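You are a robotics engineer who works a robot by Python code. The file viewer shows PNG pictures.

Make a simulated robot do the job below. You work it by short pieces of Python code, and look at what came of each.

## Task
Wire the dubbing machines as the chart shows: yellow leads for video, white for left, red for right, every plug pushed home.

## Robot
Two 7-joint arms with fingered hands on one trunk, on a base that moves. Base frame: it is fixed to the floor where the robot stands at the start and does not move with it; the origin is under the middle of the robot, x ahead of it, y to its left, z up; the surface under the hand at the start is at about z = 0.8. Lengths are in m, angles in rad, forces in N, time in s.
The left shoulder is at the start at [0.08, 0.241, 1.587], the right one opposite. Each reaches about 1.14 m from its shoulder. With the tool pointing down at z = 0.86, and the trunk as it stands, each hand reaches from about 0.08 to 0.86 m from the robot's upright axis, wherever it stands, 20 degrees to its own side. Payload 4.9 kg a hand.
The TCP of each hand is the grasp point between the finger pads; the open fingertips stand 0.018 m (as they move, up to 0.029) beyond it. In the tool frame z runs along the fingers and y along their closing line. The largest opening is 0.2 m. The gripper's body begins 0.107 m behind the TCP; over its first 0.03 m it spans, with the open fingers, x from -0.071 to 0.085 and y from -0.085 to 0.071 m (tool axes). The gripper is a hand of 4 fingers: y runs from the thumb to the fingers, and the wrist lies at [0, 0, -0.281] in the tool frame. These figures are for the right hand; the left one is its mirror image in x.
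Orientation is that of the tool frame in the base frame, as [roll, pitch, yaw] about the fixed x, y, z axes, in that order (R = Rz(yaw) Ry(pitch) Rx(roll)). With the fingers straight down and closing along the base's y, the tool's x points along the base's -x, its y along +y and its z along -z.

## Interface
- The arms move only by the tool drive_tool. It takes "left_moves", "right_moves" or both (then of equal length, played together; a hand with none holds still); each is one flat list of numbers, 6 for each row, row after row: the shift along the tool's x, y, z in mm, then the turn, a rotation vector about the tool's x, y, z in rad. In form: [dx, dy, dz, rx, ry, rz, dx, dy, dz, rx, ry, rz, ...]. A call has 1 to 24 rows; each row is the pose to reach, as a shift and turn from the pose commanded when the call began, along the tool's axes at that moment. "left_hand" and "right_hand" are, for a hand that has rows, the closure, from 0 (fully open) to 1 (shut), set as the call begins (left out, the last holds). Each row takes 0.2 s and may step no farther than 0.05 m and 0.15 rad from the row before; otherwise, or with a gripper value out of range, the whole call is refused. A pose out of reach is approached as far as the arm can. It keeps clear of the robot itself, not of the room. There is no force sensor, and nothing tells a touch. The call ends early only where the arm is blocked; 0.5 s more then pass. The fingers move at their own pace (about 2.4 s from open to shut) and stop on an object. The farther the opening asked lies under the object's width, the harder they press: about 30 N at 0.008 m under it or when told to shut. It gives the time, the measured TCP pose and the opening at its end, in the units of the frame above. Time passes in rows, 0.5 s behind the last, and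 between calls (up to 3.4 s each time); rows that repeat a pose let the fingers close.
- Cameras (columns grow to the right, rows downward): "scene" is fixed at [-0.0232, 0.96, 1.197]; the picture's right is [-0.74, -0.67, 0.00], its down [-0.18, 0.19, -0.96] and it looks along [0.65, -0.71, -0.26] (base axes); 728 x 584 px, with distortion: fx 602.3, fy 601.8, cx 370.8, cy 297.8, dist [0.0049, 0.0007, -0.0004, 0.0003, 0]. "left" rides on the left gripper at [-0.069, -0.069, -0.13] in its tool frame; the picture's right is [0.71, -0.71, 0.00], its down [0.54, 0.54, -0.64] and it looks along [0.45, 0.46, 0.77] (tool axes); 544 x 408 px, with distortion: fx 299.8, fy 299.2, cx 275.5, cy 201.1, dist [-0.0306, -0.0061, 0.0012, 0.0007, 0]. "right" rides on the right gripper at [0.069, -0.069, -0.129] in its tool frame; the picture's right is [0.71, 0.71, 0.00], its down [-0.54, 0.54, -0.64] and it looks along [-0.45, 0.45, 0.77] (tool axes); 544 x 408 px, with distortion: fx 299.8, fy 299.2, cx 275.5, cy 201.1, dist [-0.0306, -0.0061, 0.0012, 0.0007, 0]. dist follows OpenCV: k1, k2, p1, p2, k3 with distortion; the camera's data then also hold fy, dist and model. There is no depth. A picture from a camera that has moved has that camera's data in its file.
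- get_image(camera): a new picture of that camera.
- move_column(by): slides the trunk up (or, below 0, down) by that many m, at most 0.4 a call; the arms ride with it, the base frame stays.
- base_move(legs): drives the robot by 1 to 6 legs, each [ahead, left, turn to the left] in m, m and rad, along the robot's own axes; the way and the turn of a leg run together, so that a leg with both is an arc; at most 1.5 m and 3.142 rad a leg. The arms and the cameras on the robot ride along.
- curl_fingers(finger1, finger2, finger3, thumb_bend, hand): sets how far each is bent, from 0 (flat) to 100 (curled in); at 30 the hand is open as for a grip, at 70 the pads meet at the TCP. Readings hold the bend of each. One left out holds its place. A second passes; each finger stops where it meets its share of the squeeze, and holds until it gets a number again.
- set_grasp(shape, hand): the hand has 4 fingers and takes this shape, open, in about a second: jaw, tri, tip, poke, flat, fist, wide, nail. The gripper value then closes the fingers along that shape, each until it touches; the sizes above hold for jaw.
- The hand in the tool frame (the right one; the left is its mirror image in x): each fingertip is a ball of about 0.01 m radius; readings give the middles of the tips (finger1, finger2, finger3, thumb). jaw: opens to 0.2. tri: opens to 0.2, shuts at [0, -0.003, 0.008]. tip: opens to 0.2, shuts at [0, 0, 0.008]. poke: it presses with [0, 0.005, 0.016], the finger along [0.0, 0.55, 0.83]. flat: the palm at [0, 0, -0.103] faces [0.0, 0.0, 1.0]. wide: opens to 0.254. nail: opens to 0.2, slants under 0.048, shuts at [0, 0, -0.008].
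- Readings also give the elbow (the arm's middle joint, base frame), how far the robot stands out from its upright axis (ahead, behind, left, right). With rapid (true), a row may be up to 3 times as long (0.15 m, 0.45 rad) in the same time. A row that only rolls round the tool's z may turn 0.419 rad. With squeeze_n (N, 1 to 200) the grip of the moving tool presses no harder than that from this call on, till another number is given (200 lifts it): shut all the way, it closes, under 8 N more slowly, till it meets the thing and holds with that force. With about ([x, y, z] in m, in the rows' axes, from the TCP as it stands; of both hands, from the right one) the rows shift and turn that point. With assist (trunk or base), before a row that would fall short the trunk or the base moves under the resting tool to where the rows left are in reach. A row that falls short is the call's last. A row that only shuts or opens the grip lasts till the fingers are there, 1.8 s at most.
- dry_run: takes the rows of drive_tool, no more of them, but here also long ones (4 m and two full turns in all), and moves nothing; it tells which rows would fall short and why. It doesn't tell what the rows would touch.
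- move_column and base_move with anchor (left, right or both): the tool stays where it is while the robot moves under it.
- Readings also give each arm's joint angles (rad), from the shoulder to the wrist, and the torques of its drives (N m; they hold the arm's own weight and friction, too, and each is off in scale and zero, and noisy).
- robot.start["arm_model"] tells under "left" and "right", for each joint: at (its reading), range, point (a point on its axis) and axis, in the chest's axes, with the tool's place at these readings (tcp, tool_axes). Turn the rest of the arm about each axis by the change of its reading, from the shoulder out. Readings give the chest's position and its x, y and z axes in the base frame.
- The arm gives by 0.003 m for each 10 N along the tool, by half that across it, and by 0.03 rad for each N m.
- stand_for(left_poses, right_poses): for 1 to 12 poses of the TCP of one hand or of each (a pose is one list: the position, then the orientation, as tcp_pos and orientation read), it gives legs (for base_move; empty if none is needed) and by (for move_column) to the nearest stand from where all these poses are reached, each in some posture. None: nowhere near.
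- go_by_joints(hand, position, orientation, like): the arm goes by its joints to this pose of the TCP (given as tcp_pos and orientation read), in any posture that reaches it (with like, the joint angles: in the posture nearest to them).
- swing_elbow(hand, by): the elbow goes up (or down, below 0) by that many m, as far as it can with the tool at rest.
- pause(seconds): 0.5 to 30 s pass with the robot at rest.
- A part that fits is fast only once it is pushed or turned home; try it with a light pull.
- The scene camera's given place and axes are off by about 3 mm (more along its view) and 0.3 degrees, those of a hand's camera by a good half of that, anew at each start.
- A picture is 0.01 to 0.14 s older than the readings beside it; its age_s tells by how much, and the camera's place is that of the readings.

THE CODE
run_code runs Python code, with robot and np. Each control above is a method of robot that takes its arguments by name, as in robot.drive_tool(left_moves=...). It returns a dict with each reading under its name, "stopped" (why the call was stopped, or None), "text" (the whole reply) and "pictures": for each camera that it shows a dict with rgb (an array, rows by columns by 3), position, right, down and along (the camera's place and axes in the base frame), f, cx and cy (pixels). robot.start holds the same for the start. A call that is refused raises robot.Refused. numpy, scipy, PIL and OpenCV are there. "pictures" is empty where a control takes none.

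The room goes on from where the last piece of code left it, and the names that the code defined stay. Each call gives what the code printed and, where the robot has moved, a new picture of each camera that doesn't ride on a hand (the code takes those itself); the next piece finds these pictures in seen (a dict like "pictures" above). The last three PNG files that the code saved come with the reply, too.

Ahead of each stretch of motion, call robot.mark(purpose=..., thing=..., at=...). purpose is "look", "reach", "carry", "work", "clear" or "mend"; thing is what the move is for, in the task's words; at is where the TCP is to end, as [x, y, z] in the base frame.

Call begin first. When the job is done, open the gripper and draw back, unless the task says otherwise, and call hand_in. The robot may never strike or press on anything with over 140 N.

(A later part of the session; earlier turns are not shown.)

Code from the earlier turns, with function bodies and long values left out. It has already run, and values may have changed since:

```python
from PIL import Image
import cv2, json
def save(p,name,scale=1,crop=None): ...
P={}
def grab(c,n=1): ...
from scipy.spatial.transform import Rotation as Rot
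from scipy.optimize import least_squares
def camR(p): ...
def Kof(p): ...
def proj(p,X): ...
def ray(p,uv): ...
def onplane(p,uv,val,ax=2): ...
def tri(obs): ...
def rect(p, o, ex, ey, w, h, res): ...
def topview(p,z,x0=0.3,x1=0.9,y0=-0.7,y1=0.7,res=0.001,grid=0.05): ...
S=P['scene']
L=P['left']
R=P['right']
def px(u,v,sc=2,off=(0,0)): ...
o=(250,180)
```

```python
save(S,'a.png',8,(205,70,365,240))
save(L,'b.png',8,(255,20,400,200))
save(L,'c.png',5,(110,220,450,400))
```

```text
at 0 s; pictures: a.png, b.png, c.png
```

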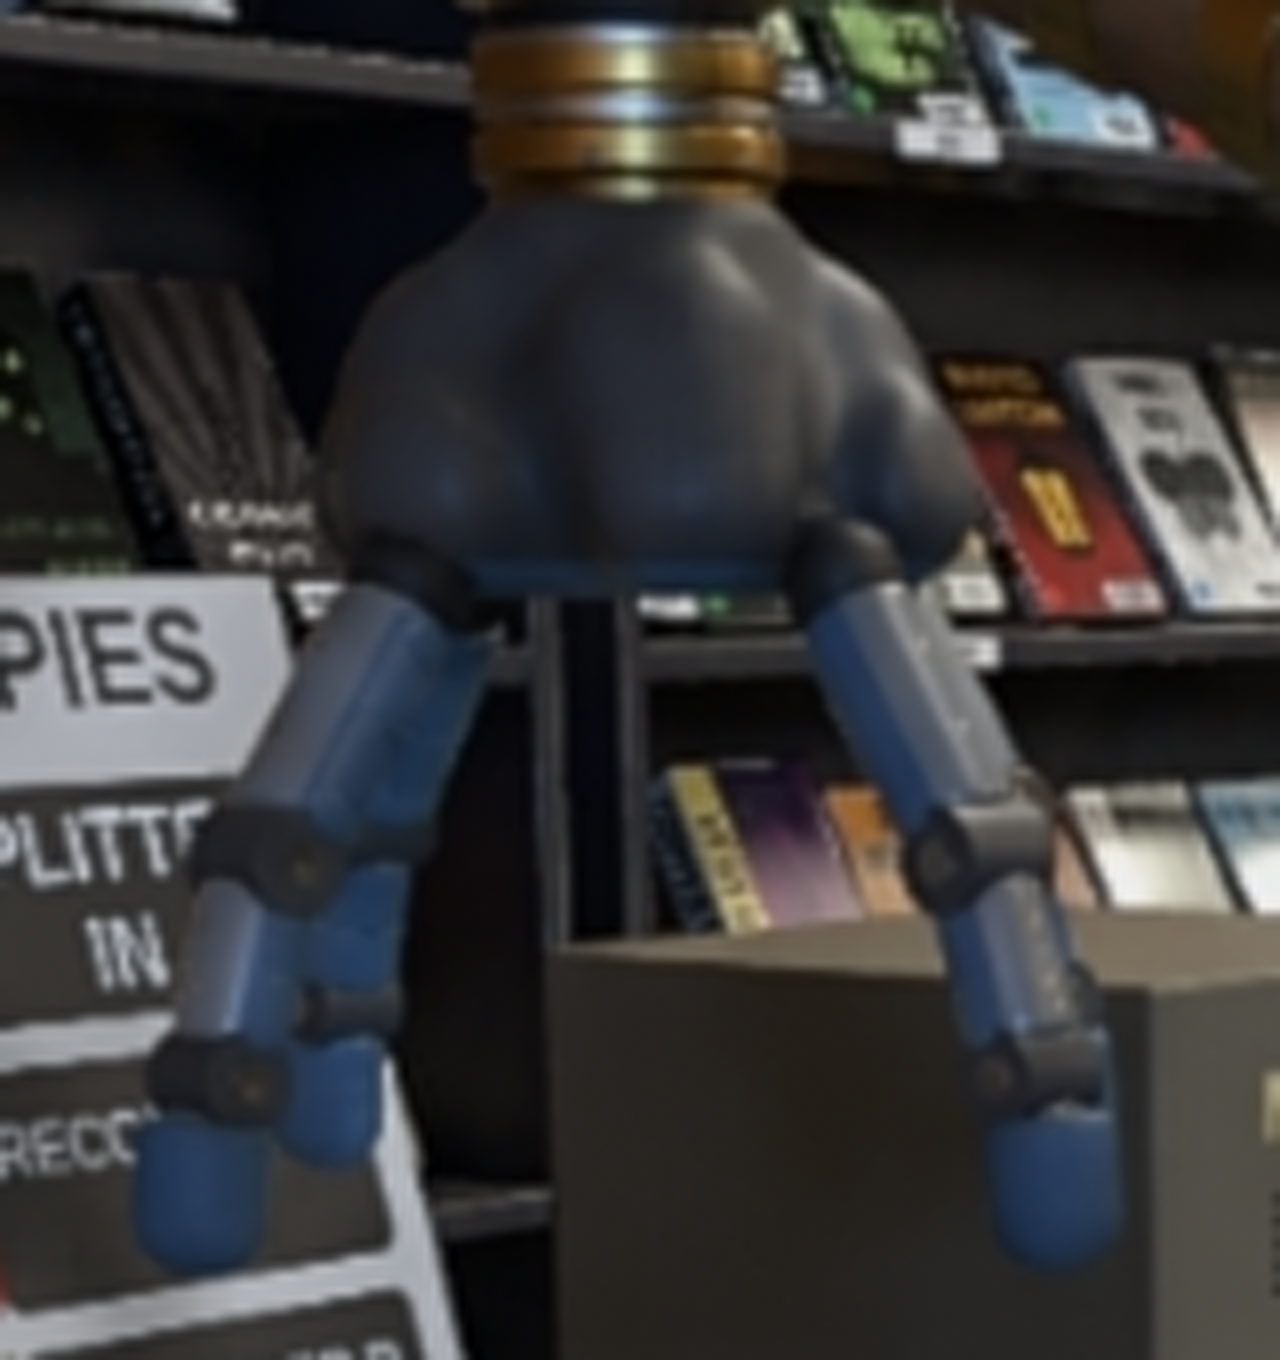

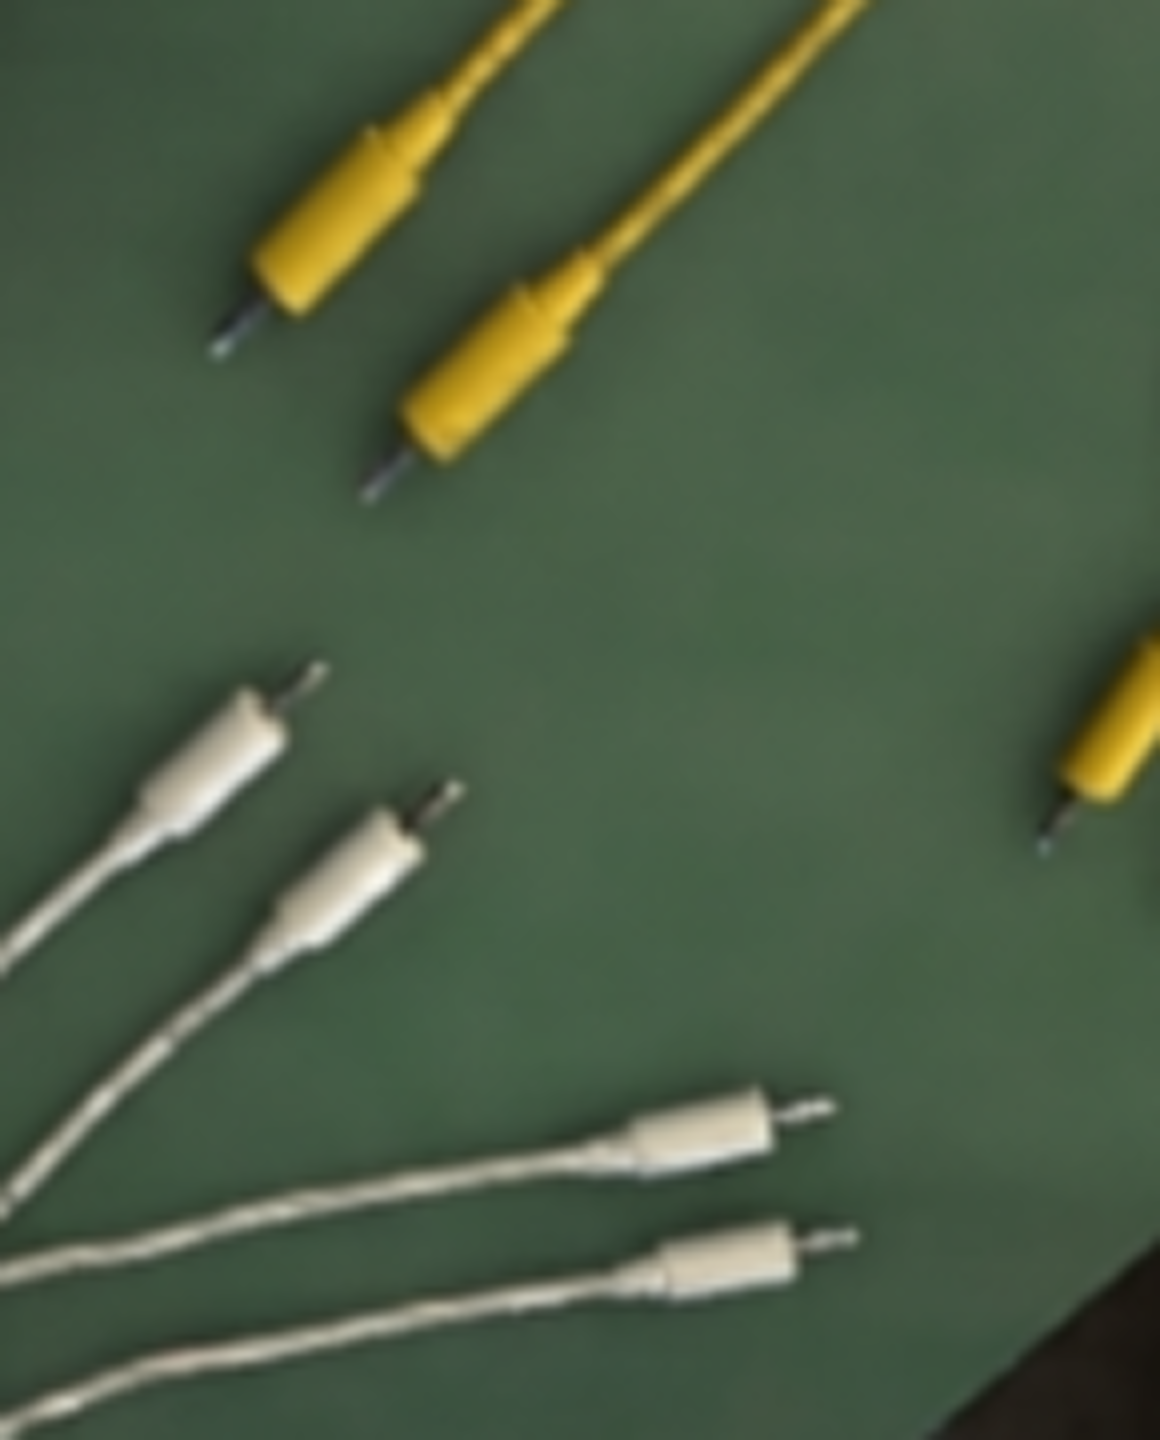

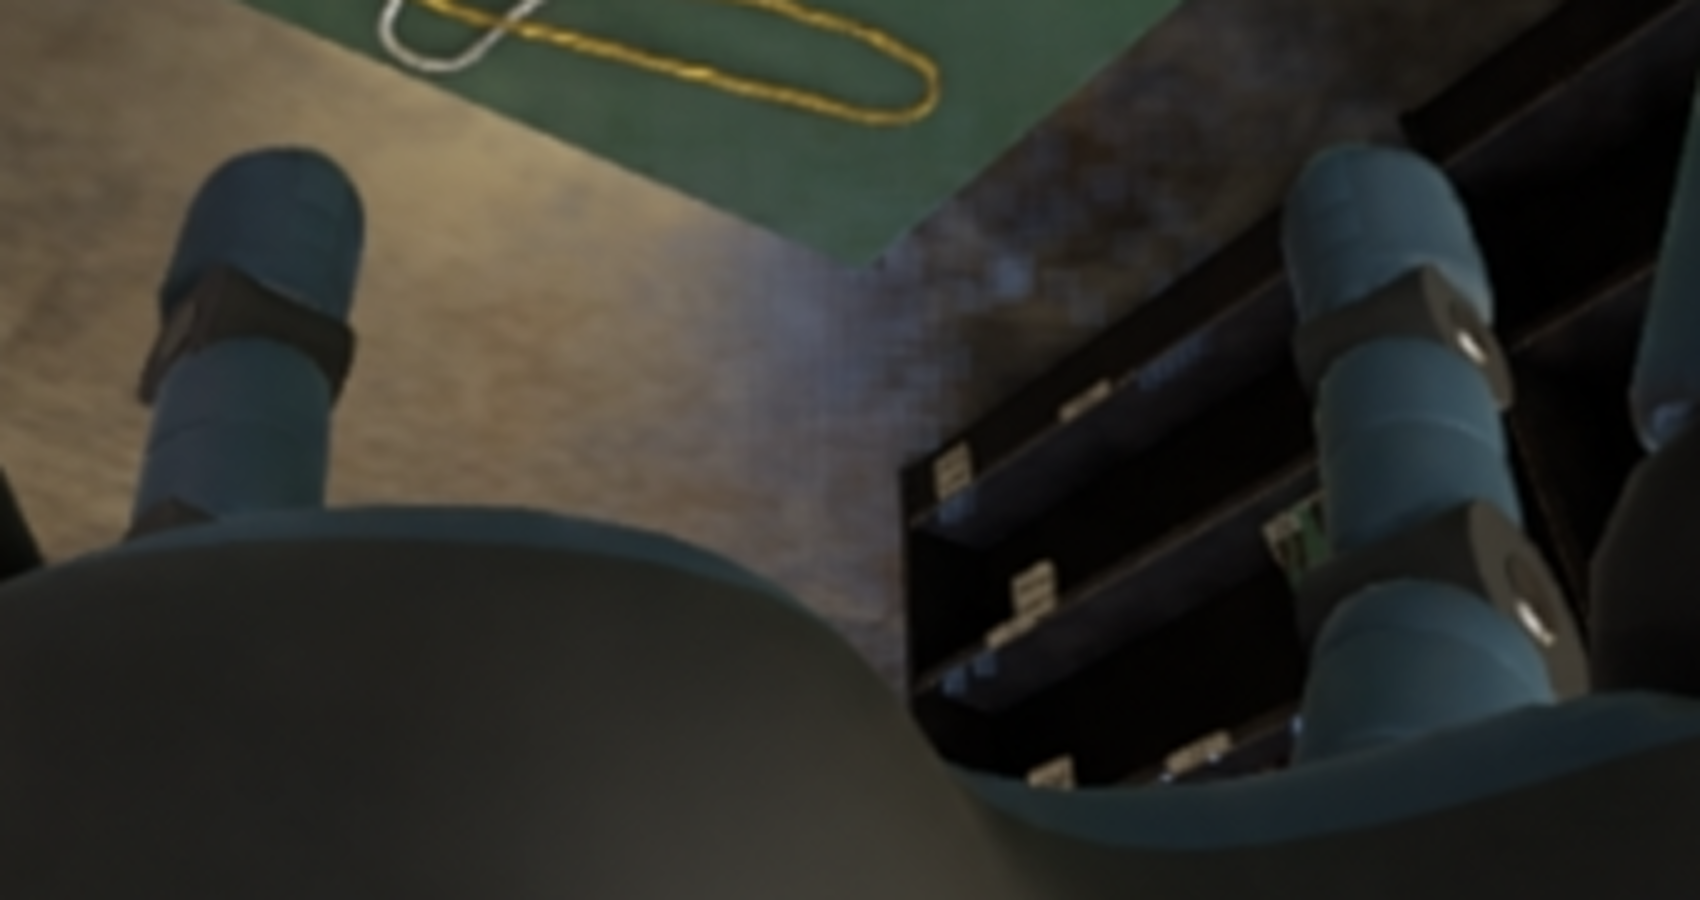

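```python
def show(r,h):
    print(h,'t',r['clock'],'stopped',r['stopped'],'pos',r[h+'_tcp_pos'],'ori',r[h+'_orientation'],'w',r[h+'_width'],r[h+'_shape'],'bend',r[h+'_bend'],'\n  tips',r[h+'_fingertips'],'\n  q',r[h+'_joint angles'],'elbow',r[h+'_elbow'])
robot.mark(purpose='reach',thing='plug of a lead (shape the pinch)',at=[0.7274,0.327,1.0835])
r=robot.curl_fingers(finger1=100,finger3=100,finger2=62,thumb_bend=62,hand='left')
show(r,'left'); print(r['text'])
S1=grab('scene',3);L1=grab('left',3)
save(S1,'a.png',6,(205,70,365,260)); save(L1,'b.png',2)
```

```text
left t 2.0 stopped None pos [0.7251, 0.3261, 1.0832] ori [3.141, -0.002, 3.141] w 0.0191 fingers bend [72.0, 62.0, 72.0, 62.0] 
  tips [[-0.0129, -0.0007, -0.0032], [-0.0002, 0.0297, 0.008], [0.0135, -0.0002, -0.0023], [0.0, -0.0305, 0.0077]] 
  q [-0.08, 0.539, 0.311, 1.511, -0.173, -2.021, 1.306] elbow [0.3438, 0.2353, 1.2217]
clock: 2.0
left_tcp_pos: [0.7251, 0.3261, 1.0832]
left_orientation: [3.141, -0.002, 3.141]
left_width: 0.0191
left_shape: fingers
left_bend: [72.0, 62.0, 72.0, 62.0]
left_fingertips: [[-0.0129, -0.0007, -0.0032], [-0.0002, 0.0297, 0.008], [0.0135, -0.0002, -0.0023], [0.0, -0.0305, 0.0077]]
left_joint angles: [-0.08, 0.539, 0.311, 1.511, -0.173, -2.021, 1.306]
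left_joint torques: [-0.1, 30.25, -2.93, 10.25, 0.08, 0.07, 0.12]
left_elbow: [0.3438, 0.2353, 1.2217]
right_tcp_pos: [0.6242, -0.2368, 1.1621]
right_orientation: [-3.141, -0.001, 3.141]
right_width: 0.1999
right_shape: jaw
right_bend: [30.0, 30.0, 30.0, 30.0]
right_fingertips: [[0.1091, 0.0005, 0.0077], [-0.0001, 0.1095, 0.0078], [-0.1097, -0.0001, 0.0079], [0.0005, -0.1098, 0.0081]]
right_joint angles: [0.897, 0.822, -1.288, 1.936, 0.894, -2.018, -0.806]
right_joint torques: [-0.44, 26.21, 10.43, 7.52, -0.09, -0.01, -0.03]
right_elbow: [0.321, -0.4767, 1.2906]
trunk travel left (down, up): [-0.605, 0.235]
robot x, y, heading: [0.0015, -0.0002, -0.003]
stands out: [0.82, 0.3, 0.408, 0.57]
chest position: [0.0075, -0.0012, 1.5878]
chest axes: [[1.0, 0.0, -0.0046], [0.0, 1.0, 0.0007], [0.0046, -0.0007, 1.0]]
at 2 s; pictures: scene, a.png, b.png
```

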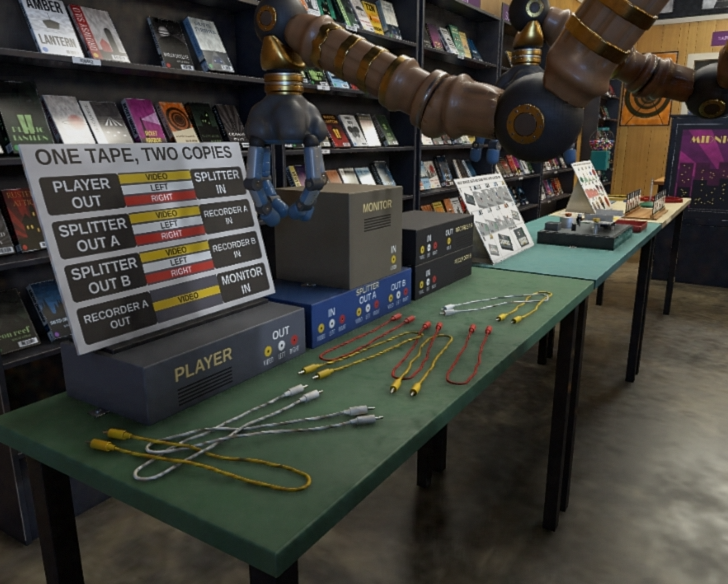

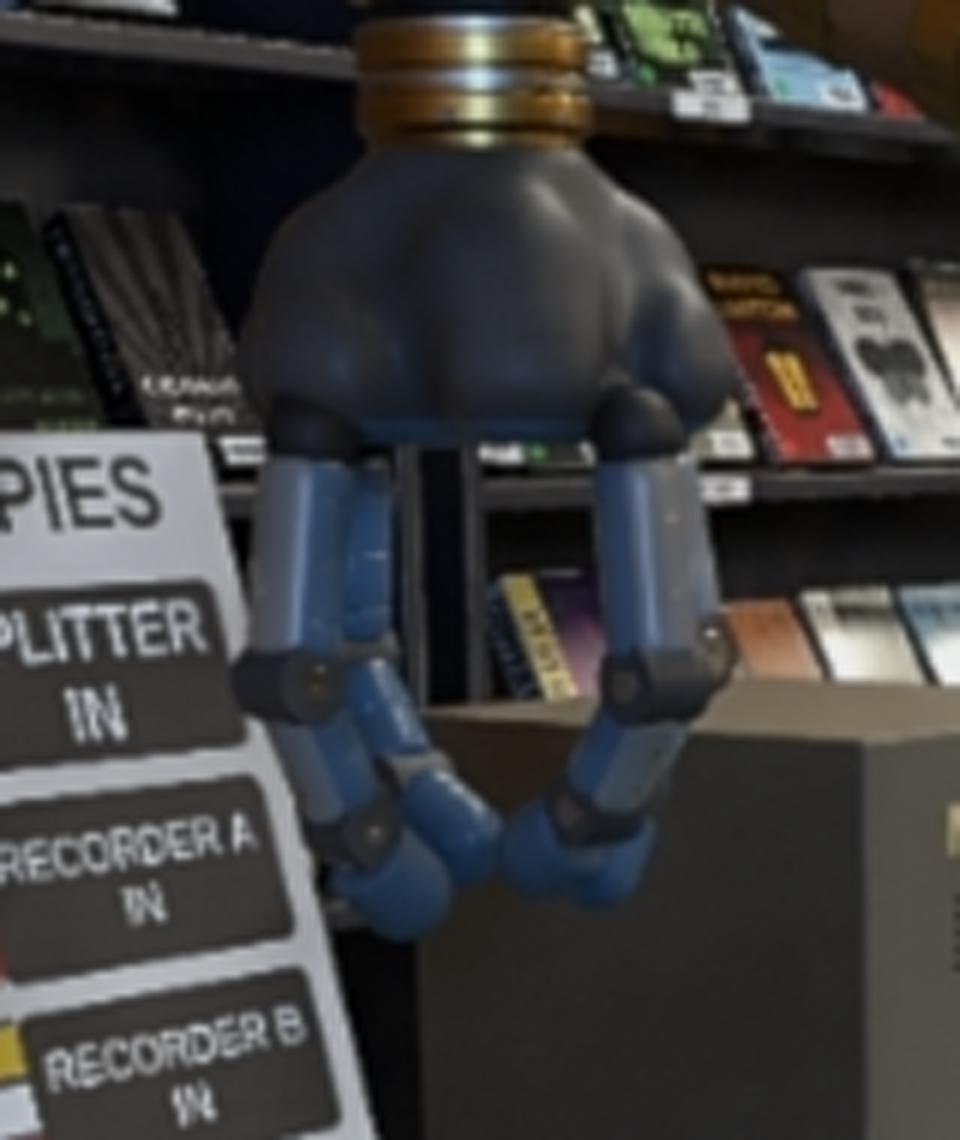

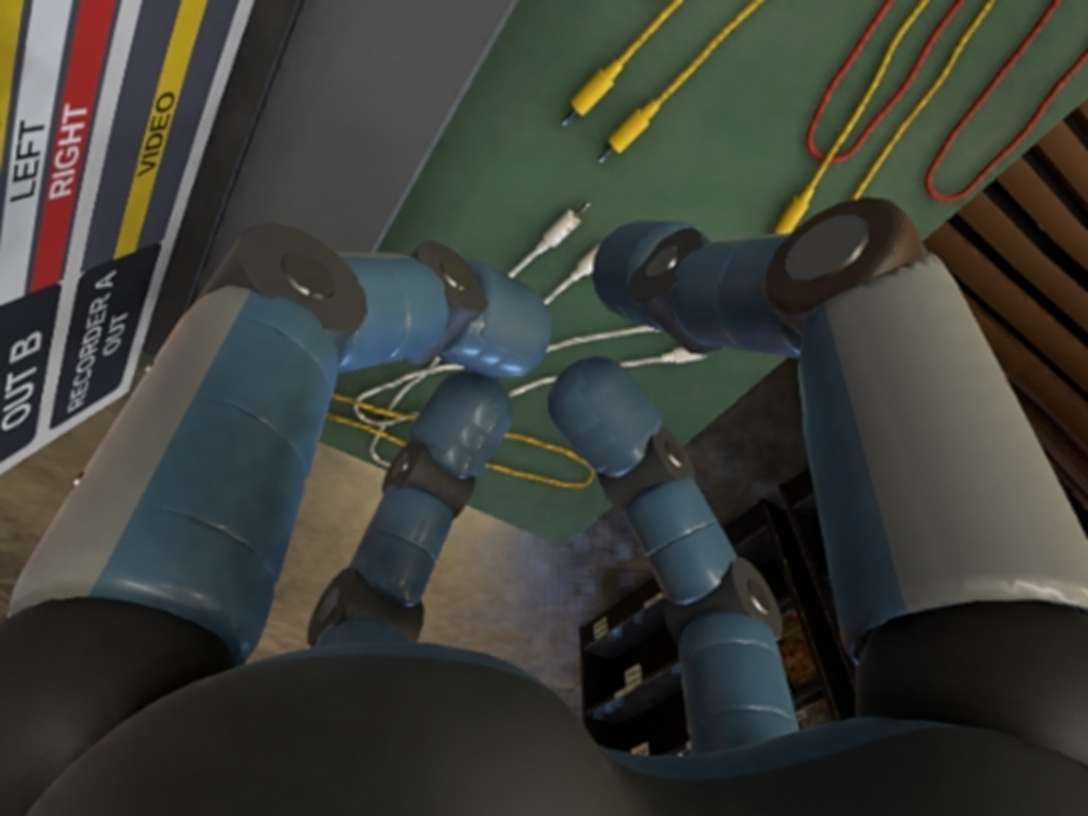

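```python
r=robot.get_image(camera='left'); print(r.keys()); print(r['text'])
save(r['pictures']['left'],'b.png',2)
```

```text
dict_keys(['stopped', 'text', 'taken', 'pictures'])
taken
at 2 s; pictures: b.png
```

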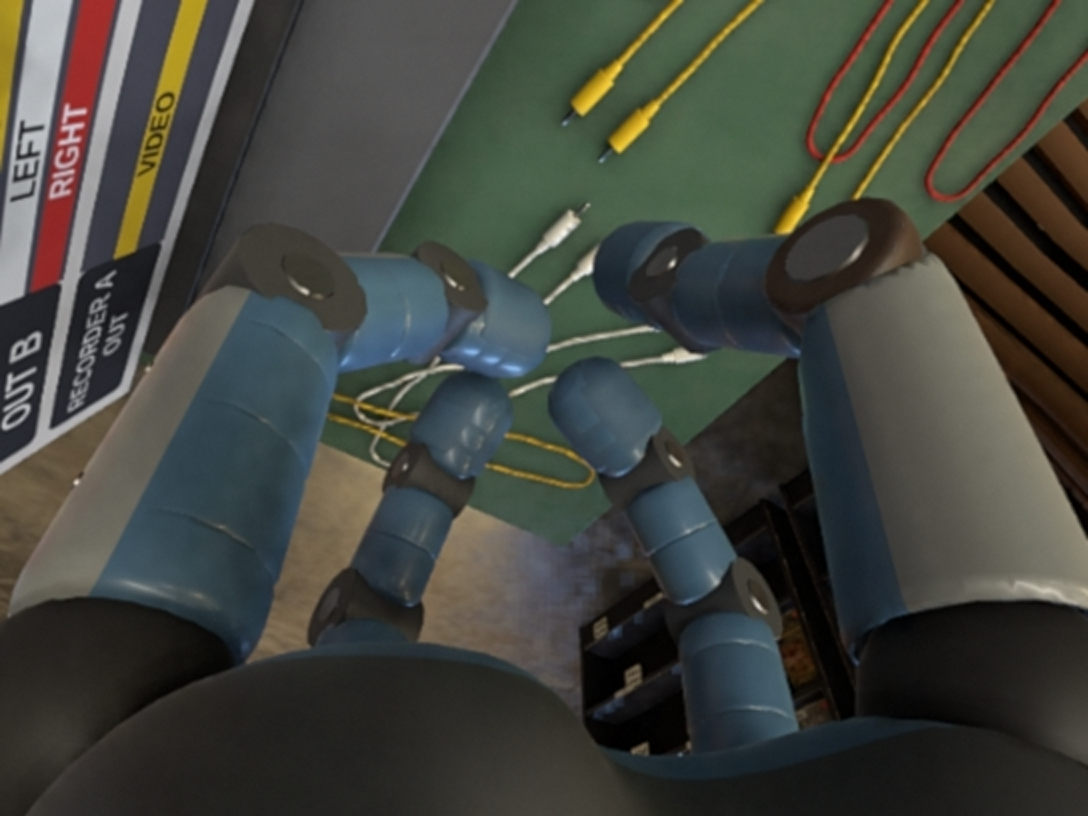

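```python
r=robot.curl_fingers(finger1=55,finger3=100,hand='left')
show(r,'left')
S1=grab('scene',3);L1=grab('left',3)
save(S1,'a.png',6,(205,70,365,260)); save(L1,'b.png',2)
```

```text
left t 3.4 stopped None pos [0.7252, 0.3263, 1.0832] ori [3.139, -0.002, 3.141] w 0.0401 fingers bend [55.0, 62.0, 95.0, 62.0] 
  tips [[-0.0466, 0.0004, 0.0077], [-0.0002, 0.0297, 0.008], [-0.0258, 0.0003, -0.0456], [0.0, -0.0305, 0.0077]] 
  q [-0.08, 0.539, 0.309, 1.511, -0.175, -2.021, 1.307] elbow [0.3444, 0.232, 1.2252]
at 3 s; pictures: scene, a.png, b.png
```

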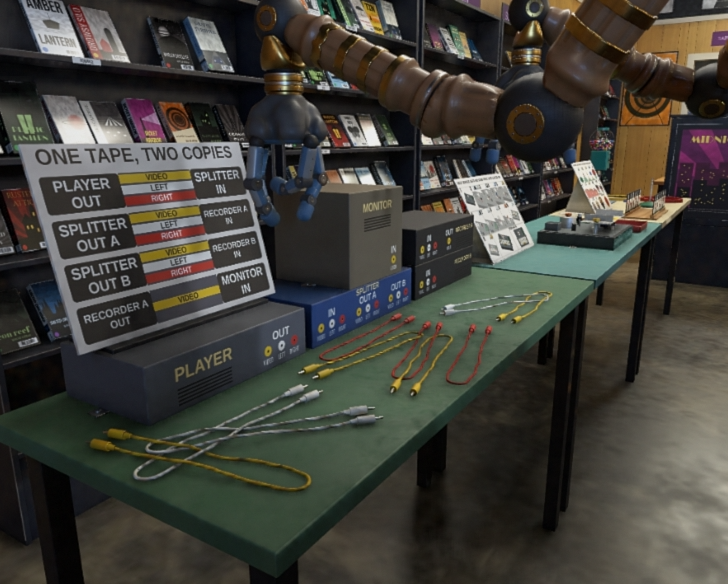

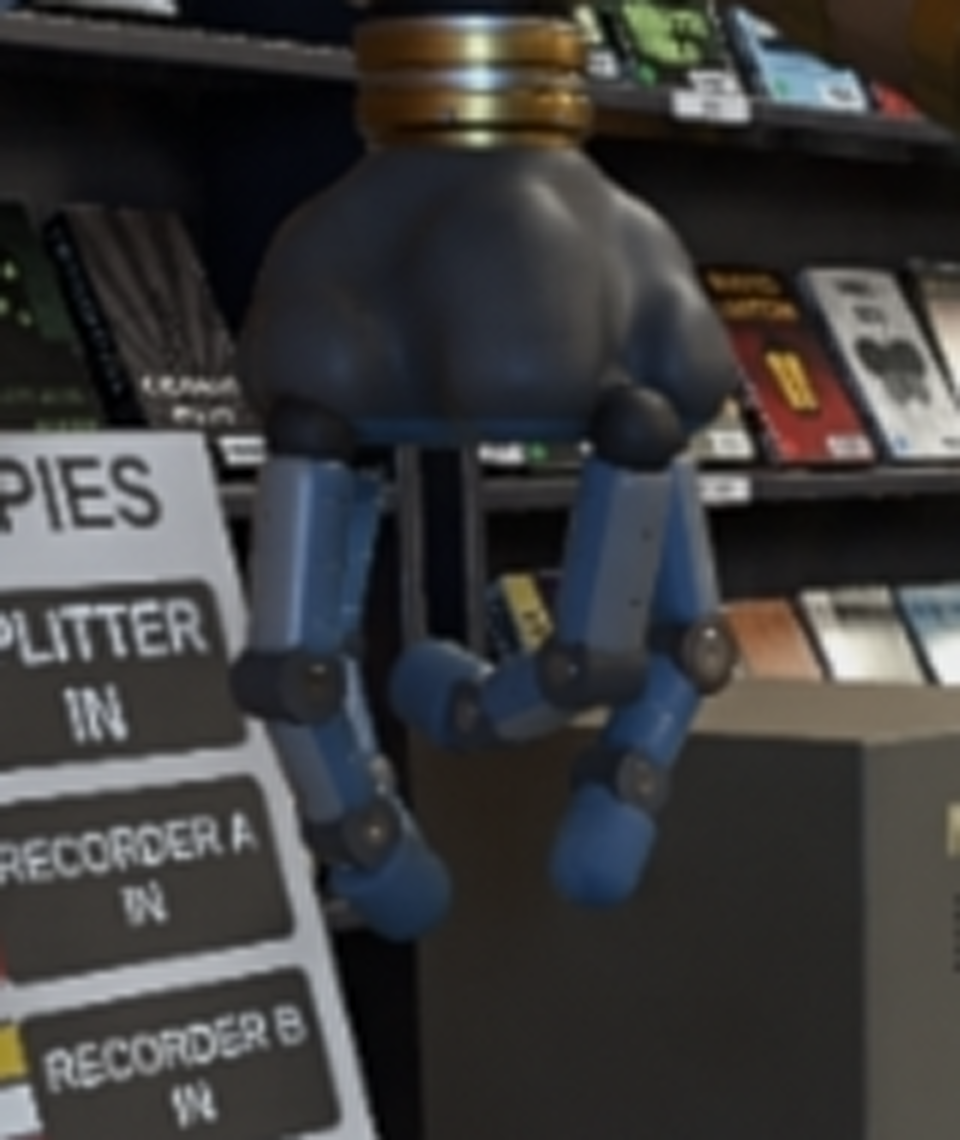

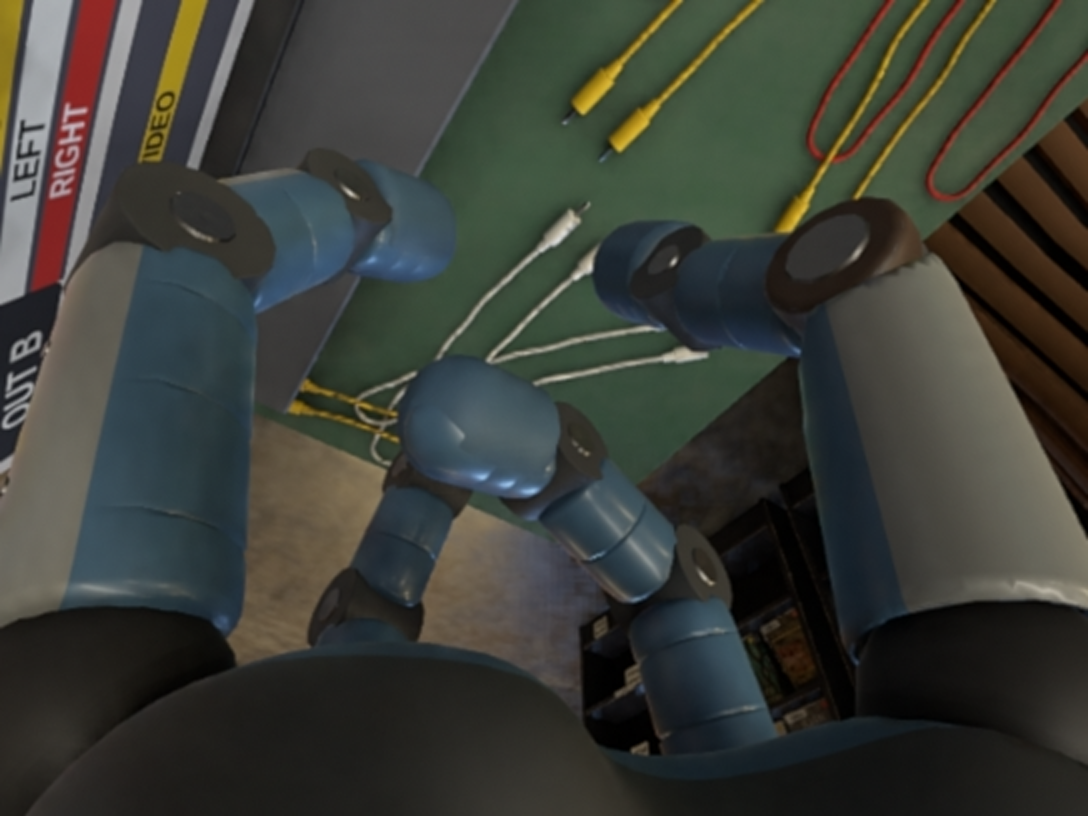

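```python
r=robot.curl_fingers(finger3=64,hand='left'); show(r,'left')
r=robot.curl_fingers(finger1=100,hand='left'); show(r,'left')
r=robot.curl_fingers(finger3=86,hand='left'); show(r,'left')
S1=grab('scene',3);L1=grab('left',3)
save(S1,'a.png',6,(205,70,365,260)); save(L1,'b.png',2)
```

```text
left t 4.7 stopped None pos [0.7252, 0.3263, 1.0832] ori [3.139, -0.002, 3.141] w 0.0407 fingers bend [55.0, 62.0, 74.0, 62.0] 
  tips [[-0.047, 0.0007, 0.0086], [-0.0002, 0.0297, 0.008], [0.0081, 0.0006, -0.004], [0.0, -0.0305, 0.0077]] 
  q [-0.08, 0.539, 0.309, 1.511, -0.175, -2.021, 1.307] elbow [0.3436, 0.2329, 1.2223]
left t 6.0 stopped None pos [0.7252, 0.3263, 1.0832] ori [3.139, -0.002, 3.141] w 0.0222 fingers bend [79.0, 62.0, 64.0, 62.0] 
  tips [[0.0001, -0.0003, -0.0132], [-0.0002, 0.0297, 0.008], [0.0257, 0.0004, 0.0081], [0.0, -0.0305, 0.0077]] 
  q [-0.08, 0.539, 0.309, 1.511, -0.175, -2.021, 1.307] elbow [0.3436, 0.2329, 1.2223]
left t 7.2 stopped None pos [0.7252, 0.3263, 1.0832] ori [3.139, -0.002, 3.141] w 0.0614 fingers bend [100.0, 62.0, 84.0, 62.0] 
  tips [[0.0246, -0.0001, -0.0574], [-0.0002, 0.0297, 0.008], [-0.0154, -0.0001, -0.0201], [0.0, -0.0305, 0.0077]] 
  q [-0.08, 0.539, 0.309, 1.511, -0.175, -2.021, 1.307] elbow [0.3436, 0.2329, 1.2223]
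at 7 s; pictures: scene, a.png, b.png
```

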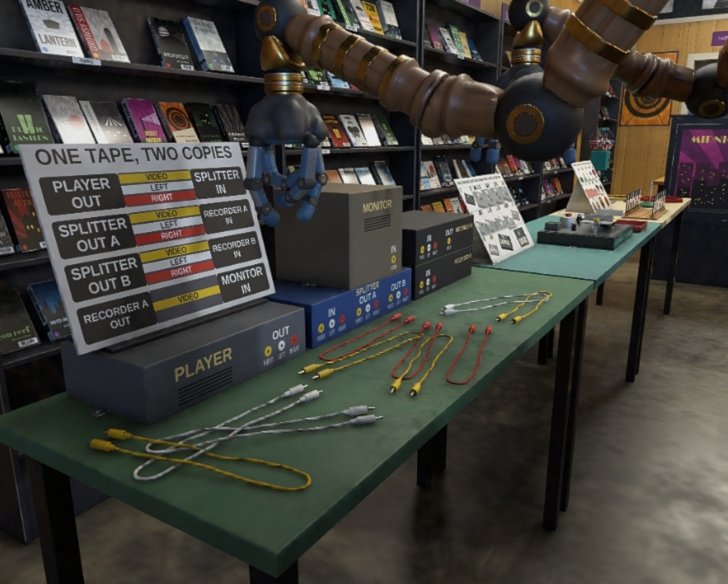

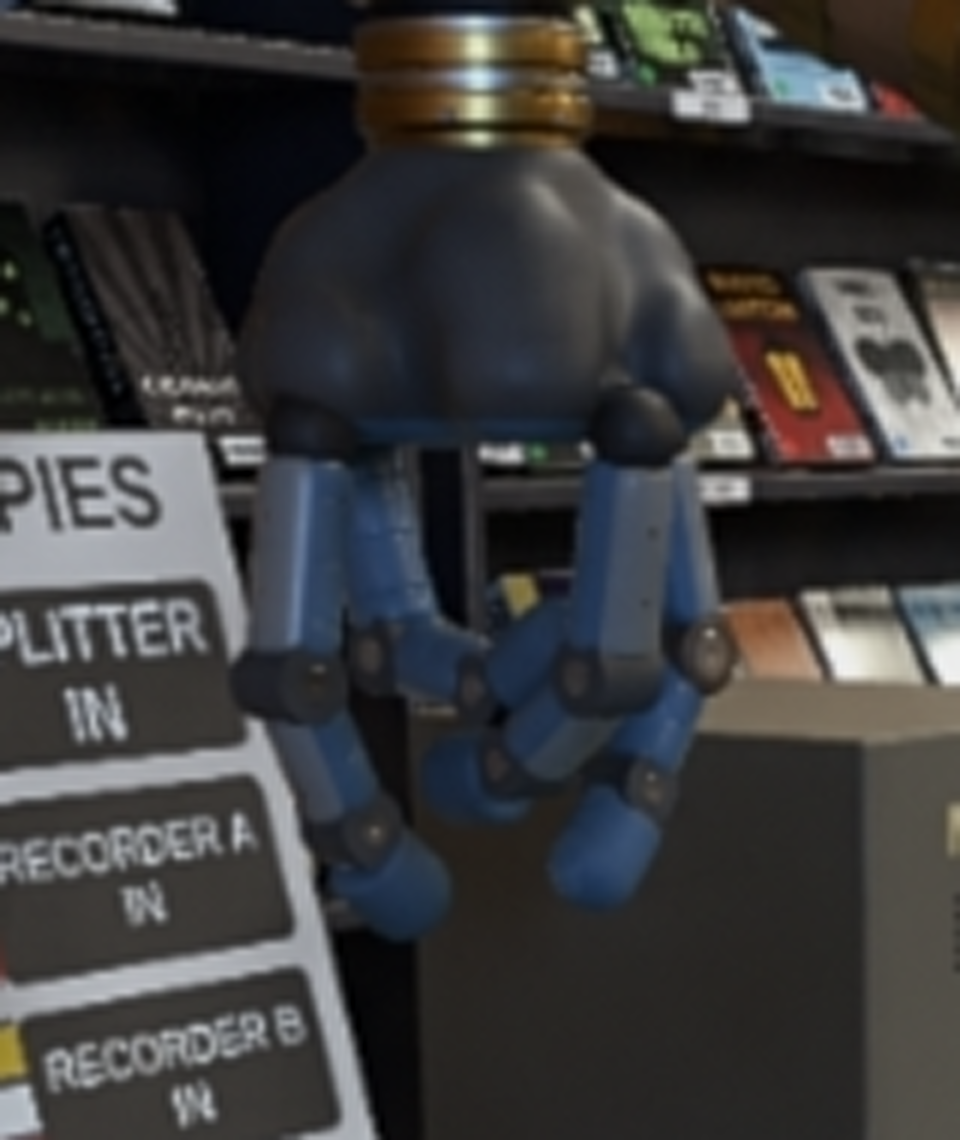

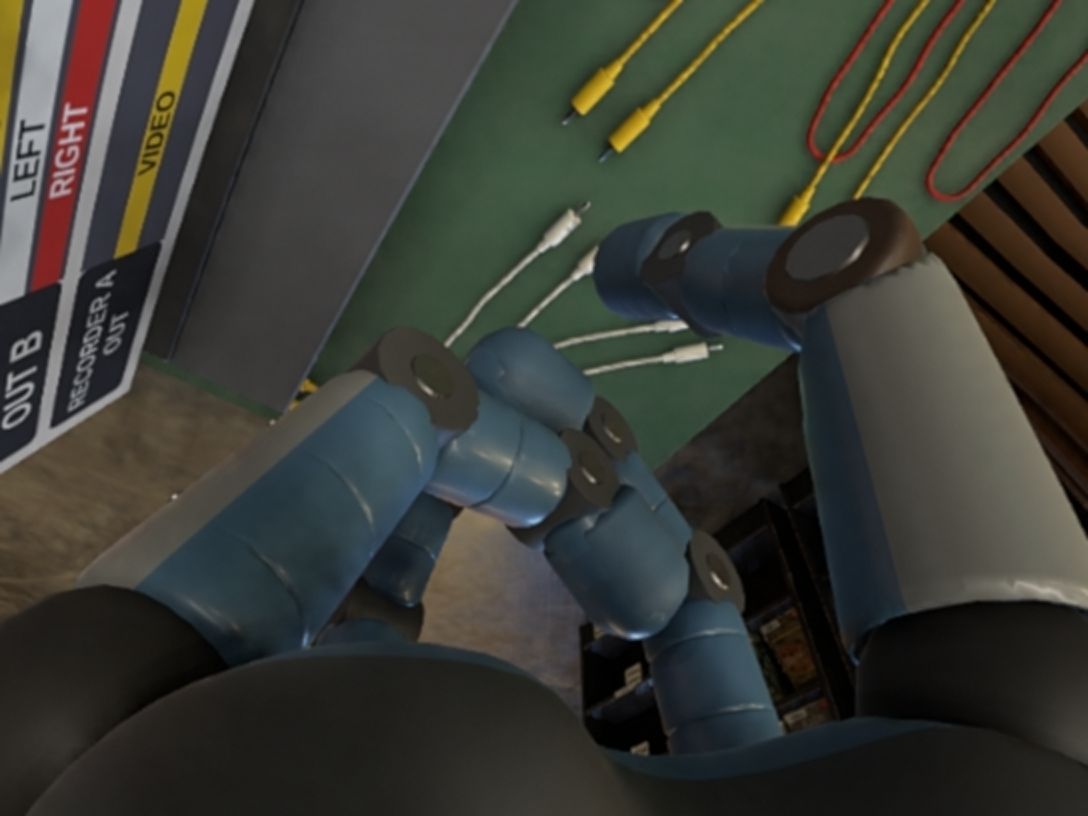

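```python
import time
AM=robot.start['arm_model']
last=r
def fk(h,q,chest,cR=np.eye(3)):
    m=AM[h];Rm=np.eye(3);t=np.zeros(3);pts=[]
    for i in range(7):
        a=np.array(m['axis'][i]);a/=np.linalg.norm(a);p=np.array(m['point'][i])
        Ri=Rot.from_rotvec(a*(q[i]-m['at'][i])).as_matrix()
        pts.append(Rm@p+t)
        t=Rm@(p-Ri@p)+t;Rm=Rm@Ri
    T=np.array(m['tool_axes']).T
    return chest+cR@(Rm@np.array(m['tcp'])+t), cR@Rm@T, [chest+cR@p for p in pts]
def RofO(o): return Rot.from_euler('xyz',o).as_matrix()
def ik(h,p,Rm,chest,cR,q0,w=0.02):
    rg=np.array(AM[h]['range']);q0=np.clip(q0,rg[:,0]+.03,rg[:,1]-.03)
    def f(q):
        pp,RR,_=fk(h,q,chest,cR)
        return np.r_[(pp-p)*10,Rot.from_matrix(RR@Rm.T).as_rotvec()*2,w*(q-q0)]
    s=least_squares(f,q0,bounds=(rg[:,0]+.02,rg[:,1]-.02),max_nfev=60)
    e=f(s.x); return s.x,np.linalg.norm(e[:3])/10,np.linalg.norm(e[3:6])/2
for h in ['left','right']:
    print(fk(h,r[h+'_joint angles'],np.array(r['chest position']),np.array(r['chest axes']).T)[:2],r[h+'_tcp_pos'])
TH=np.radians(35)
SX={'left':-1,'right':1}
def toolR(h,yaw,th=TH,roll=0,pitch=0):
    # hand holds a plug whose pin points along yaw; th is the lean of the fingers toward the pin
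    d=np.array([1.,0,0]);up=np.array([0,0,1.])
    z=np.sin(th)*d-np.cos(th)*up; x=SX[h]*(np.cos(th)*d+np.sin(th)*up)
    M=np.stack([x,np.cross(z,x),z],1)
    return Rot.from_euler('xyz',[roll,-pitch,yaw]).as_matrix()@M
YAW=np.radians(10.3);N=np.array([np.cos(YAW),np.sin(YAW),0]);T=np.array([-np.sin(YAW),np.cos(YAW),0]);Z=np.array([0,0,1.])
def uvz(u,v,z): return u*N+v*T+z*Z
targets={'Y1':([.72,.675,.805],15),'W1':([.663,.38,.805],-90),'W2':([.52,.38,.805],-120),'Y2':([.70,.305,.805],90),'Y3':([.54,.255,.805],113),'R1':([.78,-.04,.805],-80),'R3':([.6,-.09,.805],-65),'W3':([.745,-.17,.805],80),'Y4':([.6,-.2,.805],95),
'pY':(uvz(.806,.21,.83),10.3),'inR':(uvz(.806,-.02,.83),10.3),'aY':(uvz(.806,-.085,.83),10.3),'bY':(uvz(.806,-.22,.83),10.3),'RBr':(uvz(.806,-.45,.83),10.3),'RAo':(uvz(.806,-.54,.92),10.3)}
def table(bx,by,hd,dz):
    cR=Rot.from_euler('z',hd).as_matrix();ch=np.array([bx,by,1.588+dz])
    for k,(p,yw) in targets.items():
        s=k.ljust(4)
        for h in ['left','right']:
            q0=np.array([0,0.5,0,1.3,0,-1.2,1.5])
            q,e1,e2=ik(h,np.array(p),toolR(h,np.radians(yw)),ch,cR,q0)
            s+=' | %s %s e%.3f %.2f'%(h[0],np.array2string(q,precision=1),e1,e2)
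        print(s)
table(0,0,0,-0.2); print(); table(0.13,-0.05,YAW,-0.15)
```

```text
(array([0.7217, 0.3273, 1.0873]), array([[-1.    , -0.0006,  0.0016],
       [-0.0006,  1.    ,  0.001 ],
       [-0.0016,  0.001 , -1.    ]])) [0.7252, 0.3263, 1.0832]
(array([ 0.6189, -0.235 ,  1.1665]), array([[-1.    , -0.0008,  0.0013],
       [-0.0008,  1.    ,  0.0015],
       [-0.0013,  0.0015, -1.    ]])) [0.6243, -0.2352, 1.1624]
Y1   | l [ 0.5  0.4  0.3  1.4  0.2 -1.2  1.1] e0.000 0.00 | r [-1.   1.1  0.   0.2 -0.5 -0.5  2.5] e0.137 0.38
W1   | l [ 0.5  0.5 -0.   1.2  0.6 -2.  -0.3] e0.000 0.00 | r [-1.3  1.3  1.9  0.9 -1.6 -1.   3. ] e0.067 0.78
W2   | l [ 1.3  0.6 -1.2  1.5  1.1 -2.  -0.4] e0.000 0.00 | r [-1.3  1.7  2.5  1.4 -1.4 -0.5  3. ] e0.060 0.97
Y2   | l [-0.6  0.5  0.7  1.3 -0.9 -1.6  3. ] e0.000 0.00 | r [-0.5  0.7 -0.1  0.9  0.6 -1.2  0.5] e0.000 0.00
Y3   | l [-1.2  1.   1.9  1.7 -1.6 -1.3  3. ] e0.005 0.08 | r [-0.4  0.4 -0.3  1.3  0.7 -1.6  0.3] e0.000 0.00
R1   | l [-0.1  0.6 -0.1  1.1  0.6 -1.4  0.4] e0.000 0.00 | r [-1.   1.   1.4  1.  -1.6 -1.2  3. ] e0.014 0.16
R3   | l [-0.2  0.1 -0.2  1.8  0.4 -1.4  0.9] e0.000 0.00 | r [-1.1  0.3  0.6  1.6 -0.8 -1.8  3. ] e0.000 0.00
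W3   | l [-1.1  1.1  1.6  0.9 -1.6 -1.2  3. ] e0.037 0.41 | r [ 0.2  0.5 -0.1  1.3  0.6 -1.7  0.1] e0.000 0.00
Y4   | l [-1.4  1.3  1.8  1.3 -1.6 -1.2  3. ] e0.040 0.54 | r [ 0.2  0.2 -0.   1.6  0.6 -2.  -0.1] e0.000 0.00
pY   | l [ 0.1  0.2  0.1  1.7 -0.  -1.3  1.6] e0.000 0.00 | r [-0.8  0.8 -0.2  0.7 -0.3 -1.1  2.4] e0.000 0.00
inR  | l [-0.2  0.3 -0.1  1.6 -0.2 -1.3  2. ] e0.000 0.00 | r [-0.4  0.5 -0.2  1.3 -0.2 -1.2  2. ] e0.000 0.00
aY   | l [-0.3  0.4 -0.1  1.5 -0.3 -1.3  2.1] e0.000 0.00 | r [-0.3  0.4 -0.1  1.4 -0.1 -1.2  1.9] e0.000 0.00
bY   | l [-0.5  0.6 -0.1  1.2 -0.4 -1.3  2.3] e0.000 0.00 | r [-0.2  0.4 -0.1  1.4 -0.  -1.2  1.6] e0.000 0.00
RBr  | l [-0.7  1.1 -0.2  0.2 -0.4 -0.8  2.7] e0.028 0.13 | r [ 0.1  0.5  0.   1.3  0.2 -1.2  1.2] e0.000 0.00
RAo  | l [-0.7  1.2 -0.2  0.2 -0.3 -0.8  2.7] e0.047 0.23 | r [ 0.2  0.6  0.1  1.4  0.2 -1.4  1.1] e0.000 0.00

Y1   | l [ 0.5  0.3  0.2  1.4  0.3 -1.2  0.9] e0.000 0.00 | r [-1.   1.  -0.1  0.2 -0.5 -0.6  2.8] e0.114 0.36
W1   | l [ 0.4  0.4 -0.   1.3  0.6 -2.  -0.4] e0.000 0.00 | r [-1.3  1.4  2.2  1.2 -1.6 -0.8  3. ] e0.058 0.80
W2   | l [ 1.4  0.5 -1.4  1.5  1.  -2.  -0.6] e0.000 0.00 | r [-1.4  1.6  2.5  1.5 -1.1 -0.6  3. ] e0.058 0.97
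Y2   | l [-1.   0.3  0.9  1.5 -0.8 -1.6  3. ] e0.000 0.00 | r [-0.4  0.4 -0.3  1.3  0.5 -1.2  0.8] e0.000 0.00
Y3   | l [-1.4  1.1  2.1  1.8 -1.6 -1.   3. ] e0.001 0.02 | r [-0.3  0.2 -0.4  1.6  0.6 -1.5  0.5] e0.000 0.00
R1   | l [-0.2  0.3 -0.2  1.4  0.6 -1.5  0.4] e0.000 0.00 | r [-1.2  1.   1.8  1.3 -1.6 -1.2  3. ] e0.009 0.13
R3   | l [-0.3 -0.1 -0.2  1.9  0.4 -1.3  0.8] e0.000 0.00 | r [ 1.1 -0.5 -1.3  1.8 -1.1 -1.5  3. ] e0.000 0.00
W3   | l [-1.5  1.1  1.7  1.1 -1.6 -1.1  3. ] e0.027 0.33 | r [ 0.2  0.   0.1  1.7  0.6 -1.7  0.2] e0.000 0.00
Y4   | l [-1.7  1.3  2.   1.4 -1.6 -1.1  3. ] e0.033 0.48 | r [ 0.1 -0.2  0.3  1.9  0.7 -1.9 -0.1] e0.000 0.00
pY   | l [ 0.   0.   0.   1.8  0.1 -1.2  1.5] e0.000 0.00 | r [-0.7  0.6 -0.2  1.  -0.4 -1.2  2.6] e0.000 0.00
inR  | l [-0.2  0.1 -0.2  1.7 -0.2 -1.3  2. ] e0.000 0.00 | r [-0.4  0.2 -0.2  1.6 -0.3 -1.3  2.2] e0.000 0.00
aY   | l [-0.3  0.2 -0.2  1.7 -0.3 -1.3  2.1] e0.000 0.00 | r [-0.3  0.1 -0.2  1.7 -0.3 -1.3  2.1] e0.000 0.00
bY   | l [-0.5  0.3 -0.2  1.4 -0.3 -1.3  2.4] e0.000 0.00 | r [-0.1  0.  -0.1  1.8 -0.1 -1.2  1.8] e0.000 0.00
RBr  | l [-0.9  0.9 -0.2  0.5 -0.4 -1.1  2.8] e0.000 0.00 | r [ 0.2  0.   0.1  1.8  0.2 -1.2  1.3] e0.000 0.00
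RAo  | l [-1.   1.1 -0.1  0.2 -0.5 -1.   2.8] e0.011 0.06 | r [ 0.3  0.2  0.2  1.9  0.2 -1.5  1.1] e0.000 0.00
at 7 s; pictures: none, as the robot has not moved
```

```python
def pose(r,h): return np.array(r[h+'_tcp_pos']),RofO(r[h+'_orientation'])
pL,RL=pose(last,'left')
def hit(p,uv,o,n):
    d=ray(p,uv);t=((o-p['position'])@n)/(d@n);return p['position']+d*np.asarray(t)[...,None]
for nm,uv in [('base',(310,428)),('knuckle',(288,685)),('j2',(358,835)),('tip',(397,885))]:
    X=hit(S1,px(*uv,6,(205,70)),pL,RL[:,0]); print(nm,(X-pL)@RL)
print('tips px',proj(S1,pL+np.array(last['left_fingertips'])@RL.T), px(397,885,6,(205,70)))
# machine boxes: front corners in the scene picture on the face plane u=0.826
def touv(X): return np.array([X@N,X@T,X[2]])
for nm,uv in [('player TL',(288,736)),('player BL',(297,850)),('player TR',(609,614)),('player BR',(611,705)),('split TL',(624,608)),('split BL',(625,696)),('split TR',(823,535)),('split BR',(823,600)),('mon TL',(699,388)),('mon BL',(699,579)),('mon TR',(805,373)),('mon BR',(803,540)),('rec TL',(833,461)),('rec BL',(831,600)),('rec TR',(947,430)),('rec BR',(942,548)),('pY',(536,701)),('pW',(563,691)),('pR',(588,680)),('RAo',(897,482))]:
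    print(nm,touv(hit(S,px(*uv),N*0.826,N)))
for nm,uv in [('table corner',(555,1105)),('table front right',(1190,562)),('table left back',(0,862)),('player back',(133,790))]:
    print(nm,touv(onplane(S,px(*uv),0.796)))
for nm,uv in [('chart BL',(157,710)),('chart BR',(550,586))]:
    print(nm,touv(onplane(S,px(*uv),0.895)))
im=L1['rgb'].copy();im=cv2.resize(im,None,fx=2,fy=2)
Rw=toolR('left',0).T
for s in [-.018,-.008,0,.02,.032]:
    X=np.array([0,0,.008])+Rw@np.array([s,0,-.003]); uv=proj(L1,pL+RL@X)*2; cv2.circle(im,(int(uv[0]),int(uv[1])),4,(255,0,0),-1)
for t in last['left_fingertips']:
    uv=proj(L1,pL+RL@np.array(t))*2; cv2.circle(im,(int(uv[0]),int(uv[1])),4,(0,255,0),-1)
save(im,'a.png')
```

```text
base [ 0.      0.0662 -0.1033]
knuckle [ 0.      0.0768 -0.0412]
j2 [ 0.      0.0572 -0.0022]
tip [0.     0.0453 0.0117]
tips px [[301.9514 171.2328]
 [278.4367 213.7463]
 [286.2022 193.8326]
 [307.1681 210.2164]] [270.75   217.0833]
player TL [0.826  0.4579 0.8856]
player BL [0.826  0.4604 0.8003]
player TR [0.826  0.1022 0.8862]
player BR [0.826  0.1033 0.7965]
split TL [0.826  0.0793 0.8866]
split BL [0.826  0.0815 0.7989]
split TR [ 0.826  -0.3157  0.884 ]
split BR [ 0.826  -0.3188  0.8013]
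mon TL [ 0.826  -0.0505  1.0822]
mon BL [ 0.826  -0.0472  0.8873]
mon TR [ 0.826  -0.2654  1.0817]
mon BR [ 0.826  -0.2661  0.8872]
rec TL [ 0.826  -0.3379  0.9715]
rec BL [ 0.826  -0.34    0.7964]
rec TR [ 0.826  -0.6893  0.9703]
rec BR [ 0.826  -0.6905  0.7947]
pY [0.826  0.2069 0.8329]
pW [0.826  0.171  0.8312]
pR [0.826  0.1358 0.8312]
RAo [ 0.826  -0.5237  0.9185]
table corner [0.4987 0.5656 0.796 ]
table front right [ 0.4925 -0.7885  0.796 ]
table left back [0.994  0.5768 0.796 ]
player back [1.029  0.4569 0.796 ]
chart BL [0.9252 0.4897 0.895 ]
chart BR [0.9179 0.0783 0.895 ]
at 7 s; pictures: a.png
```

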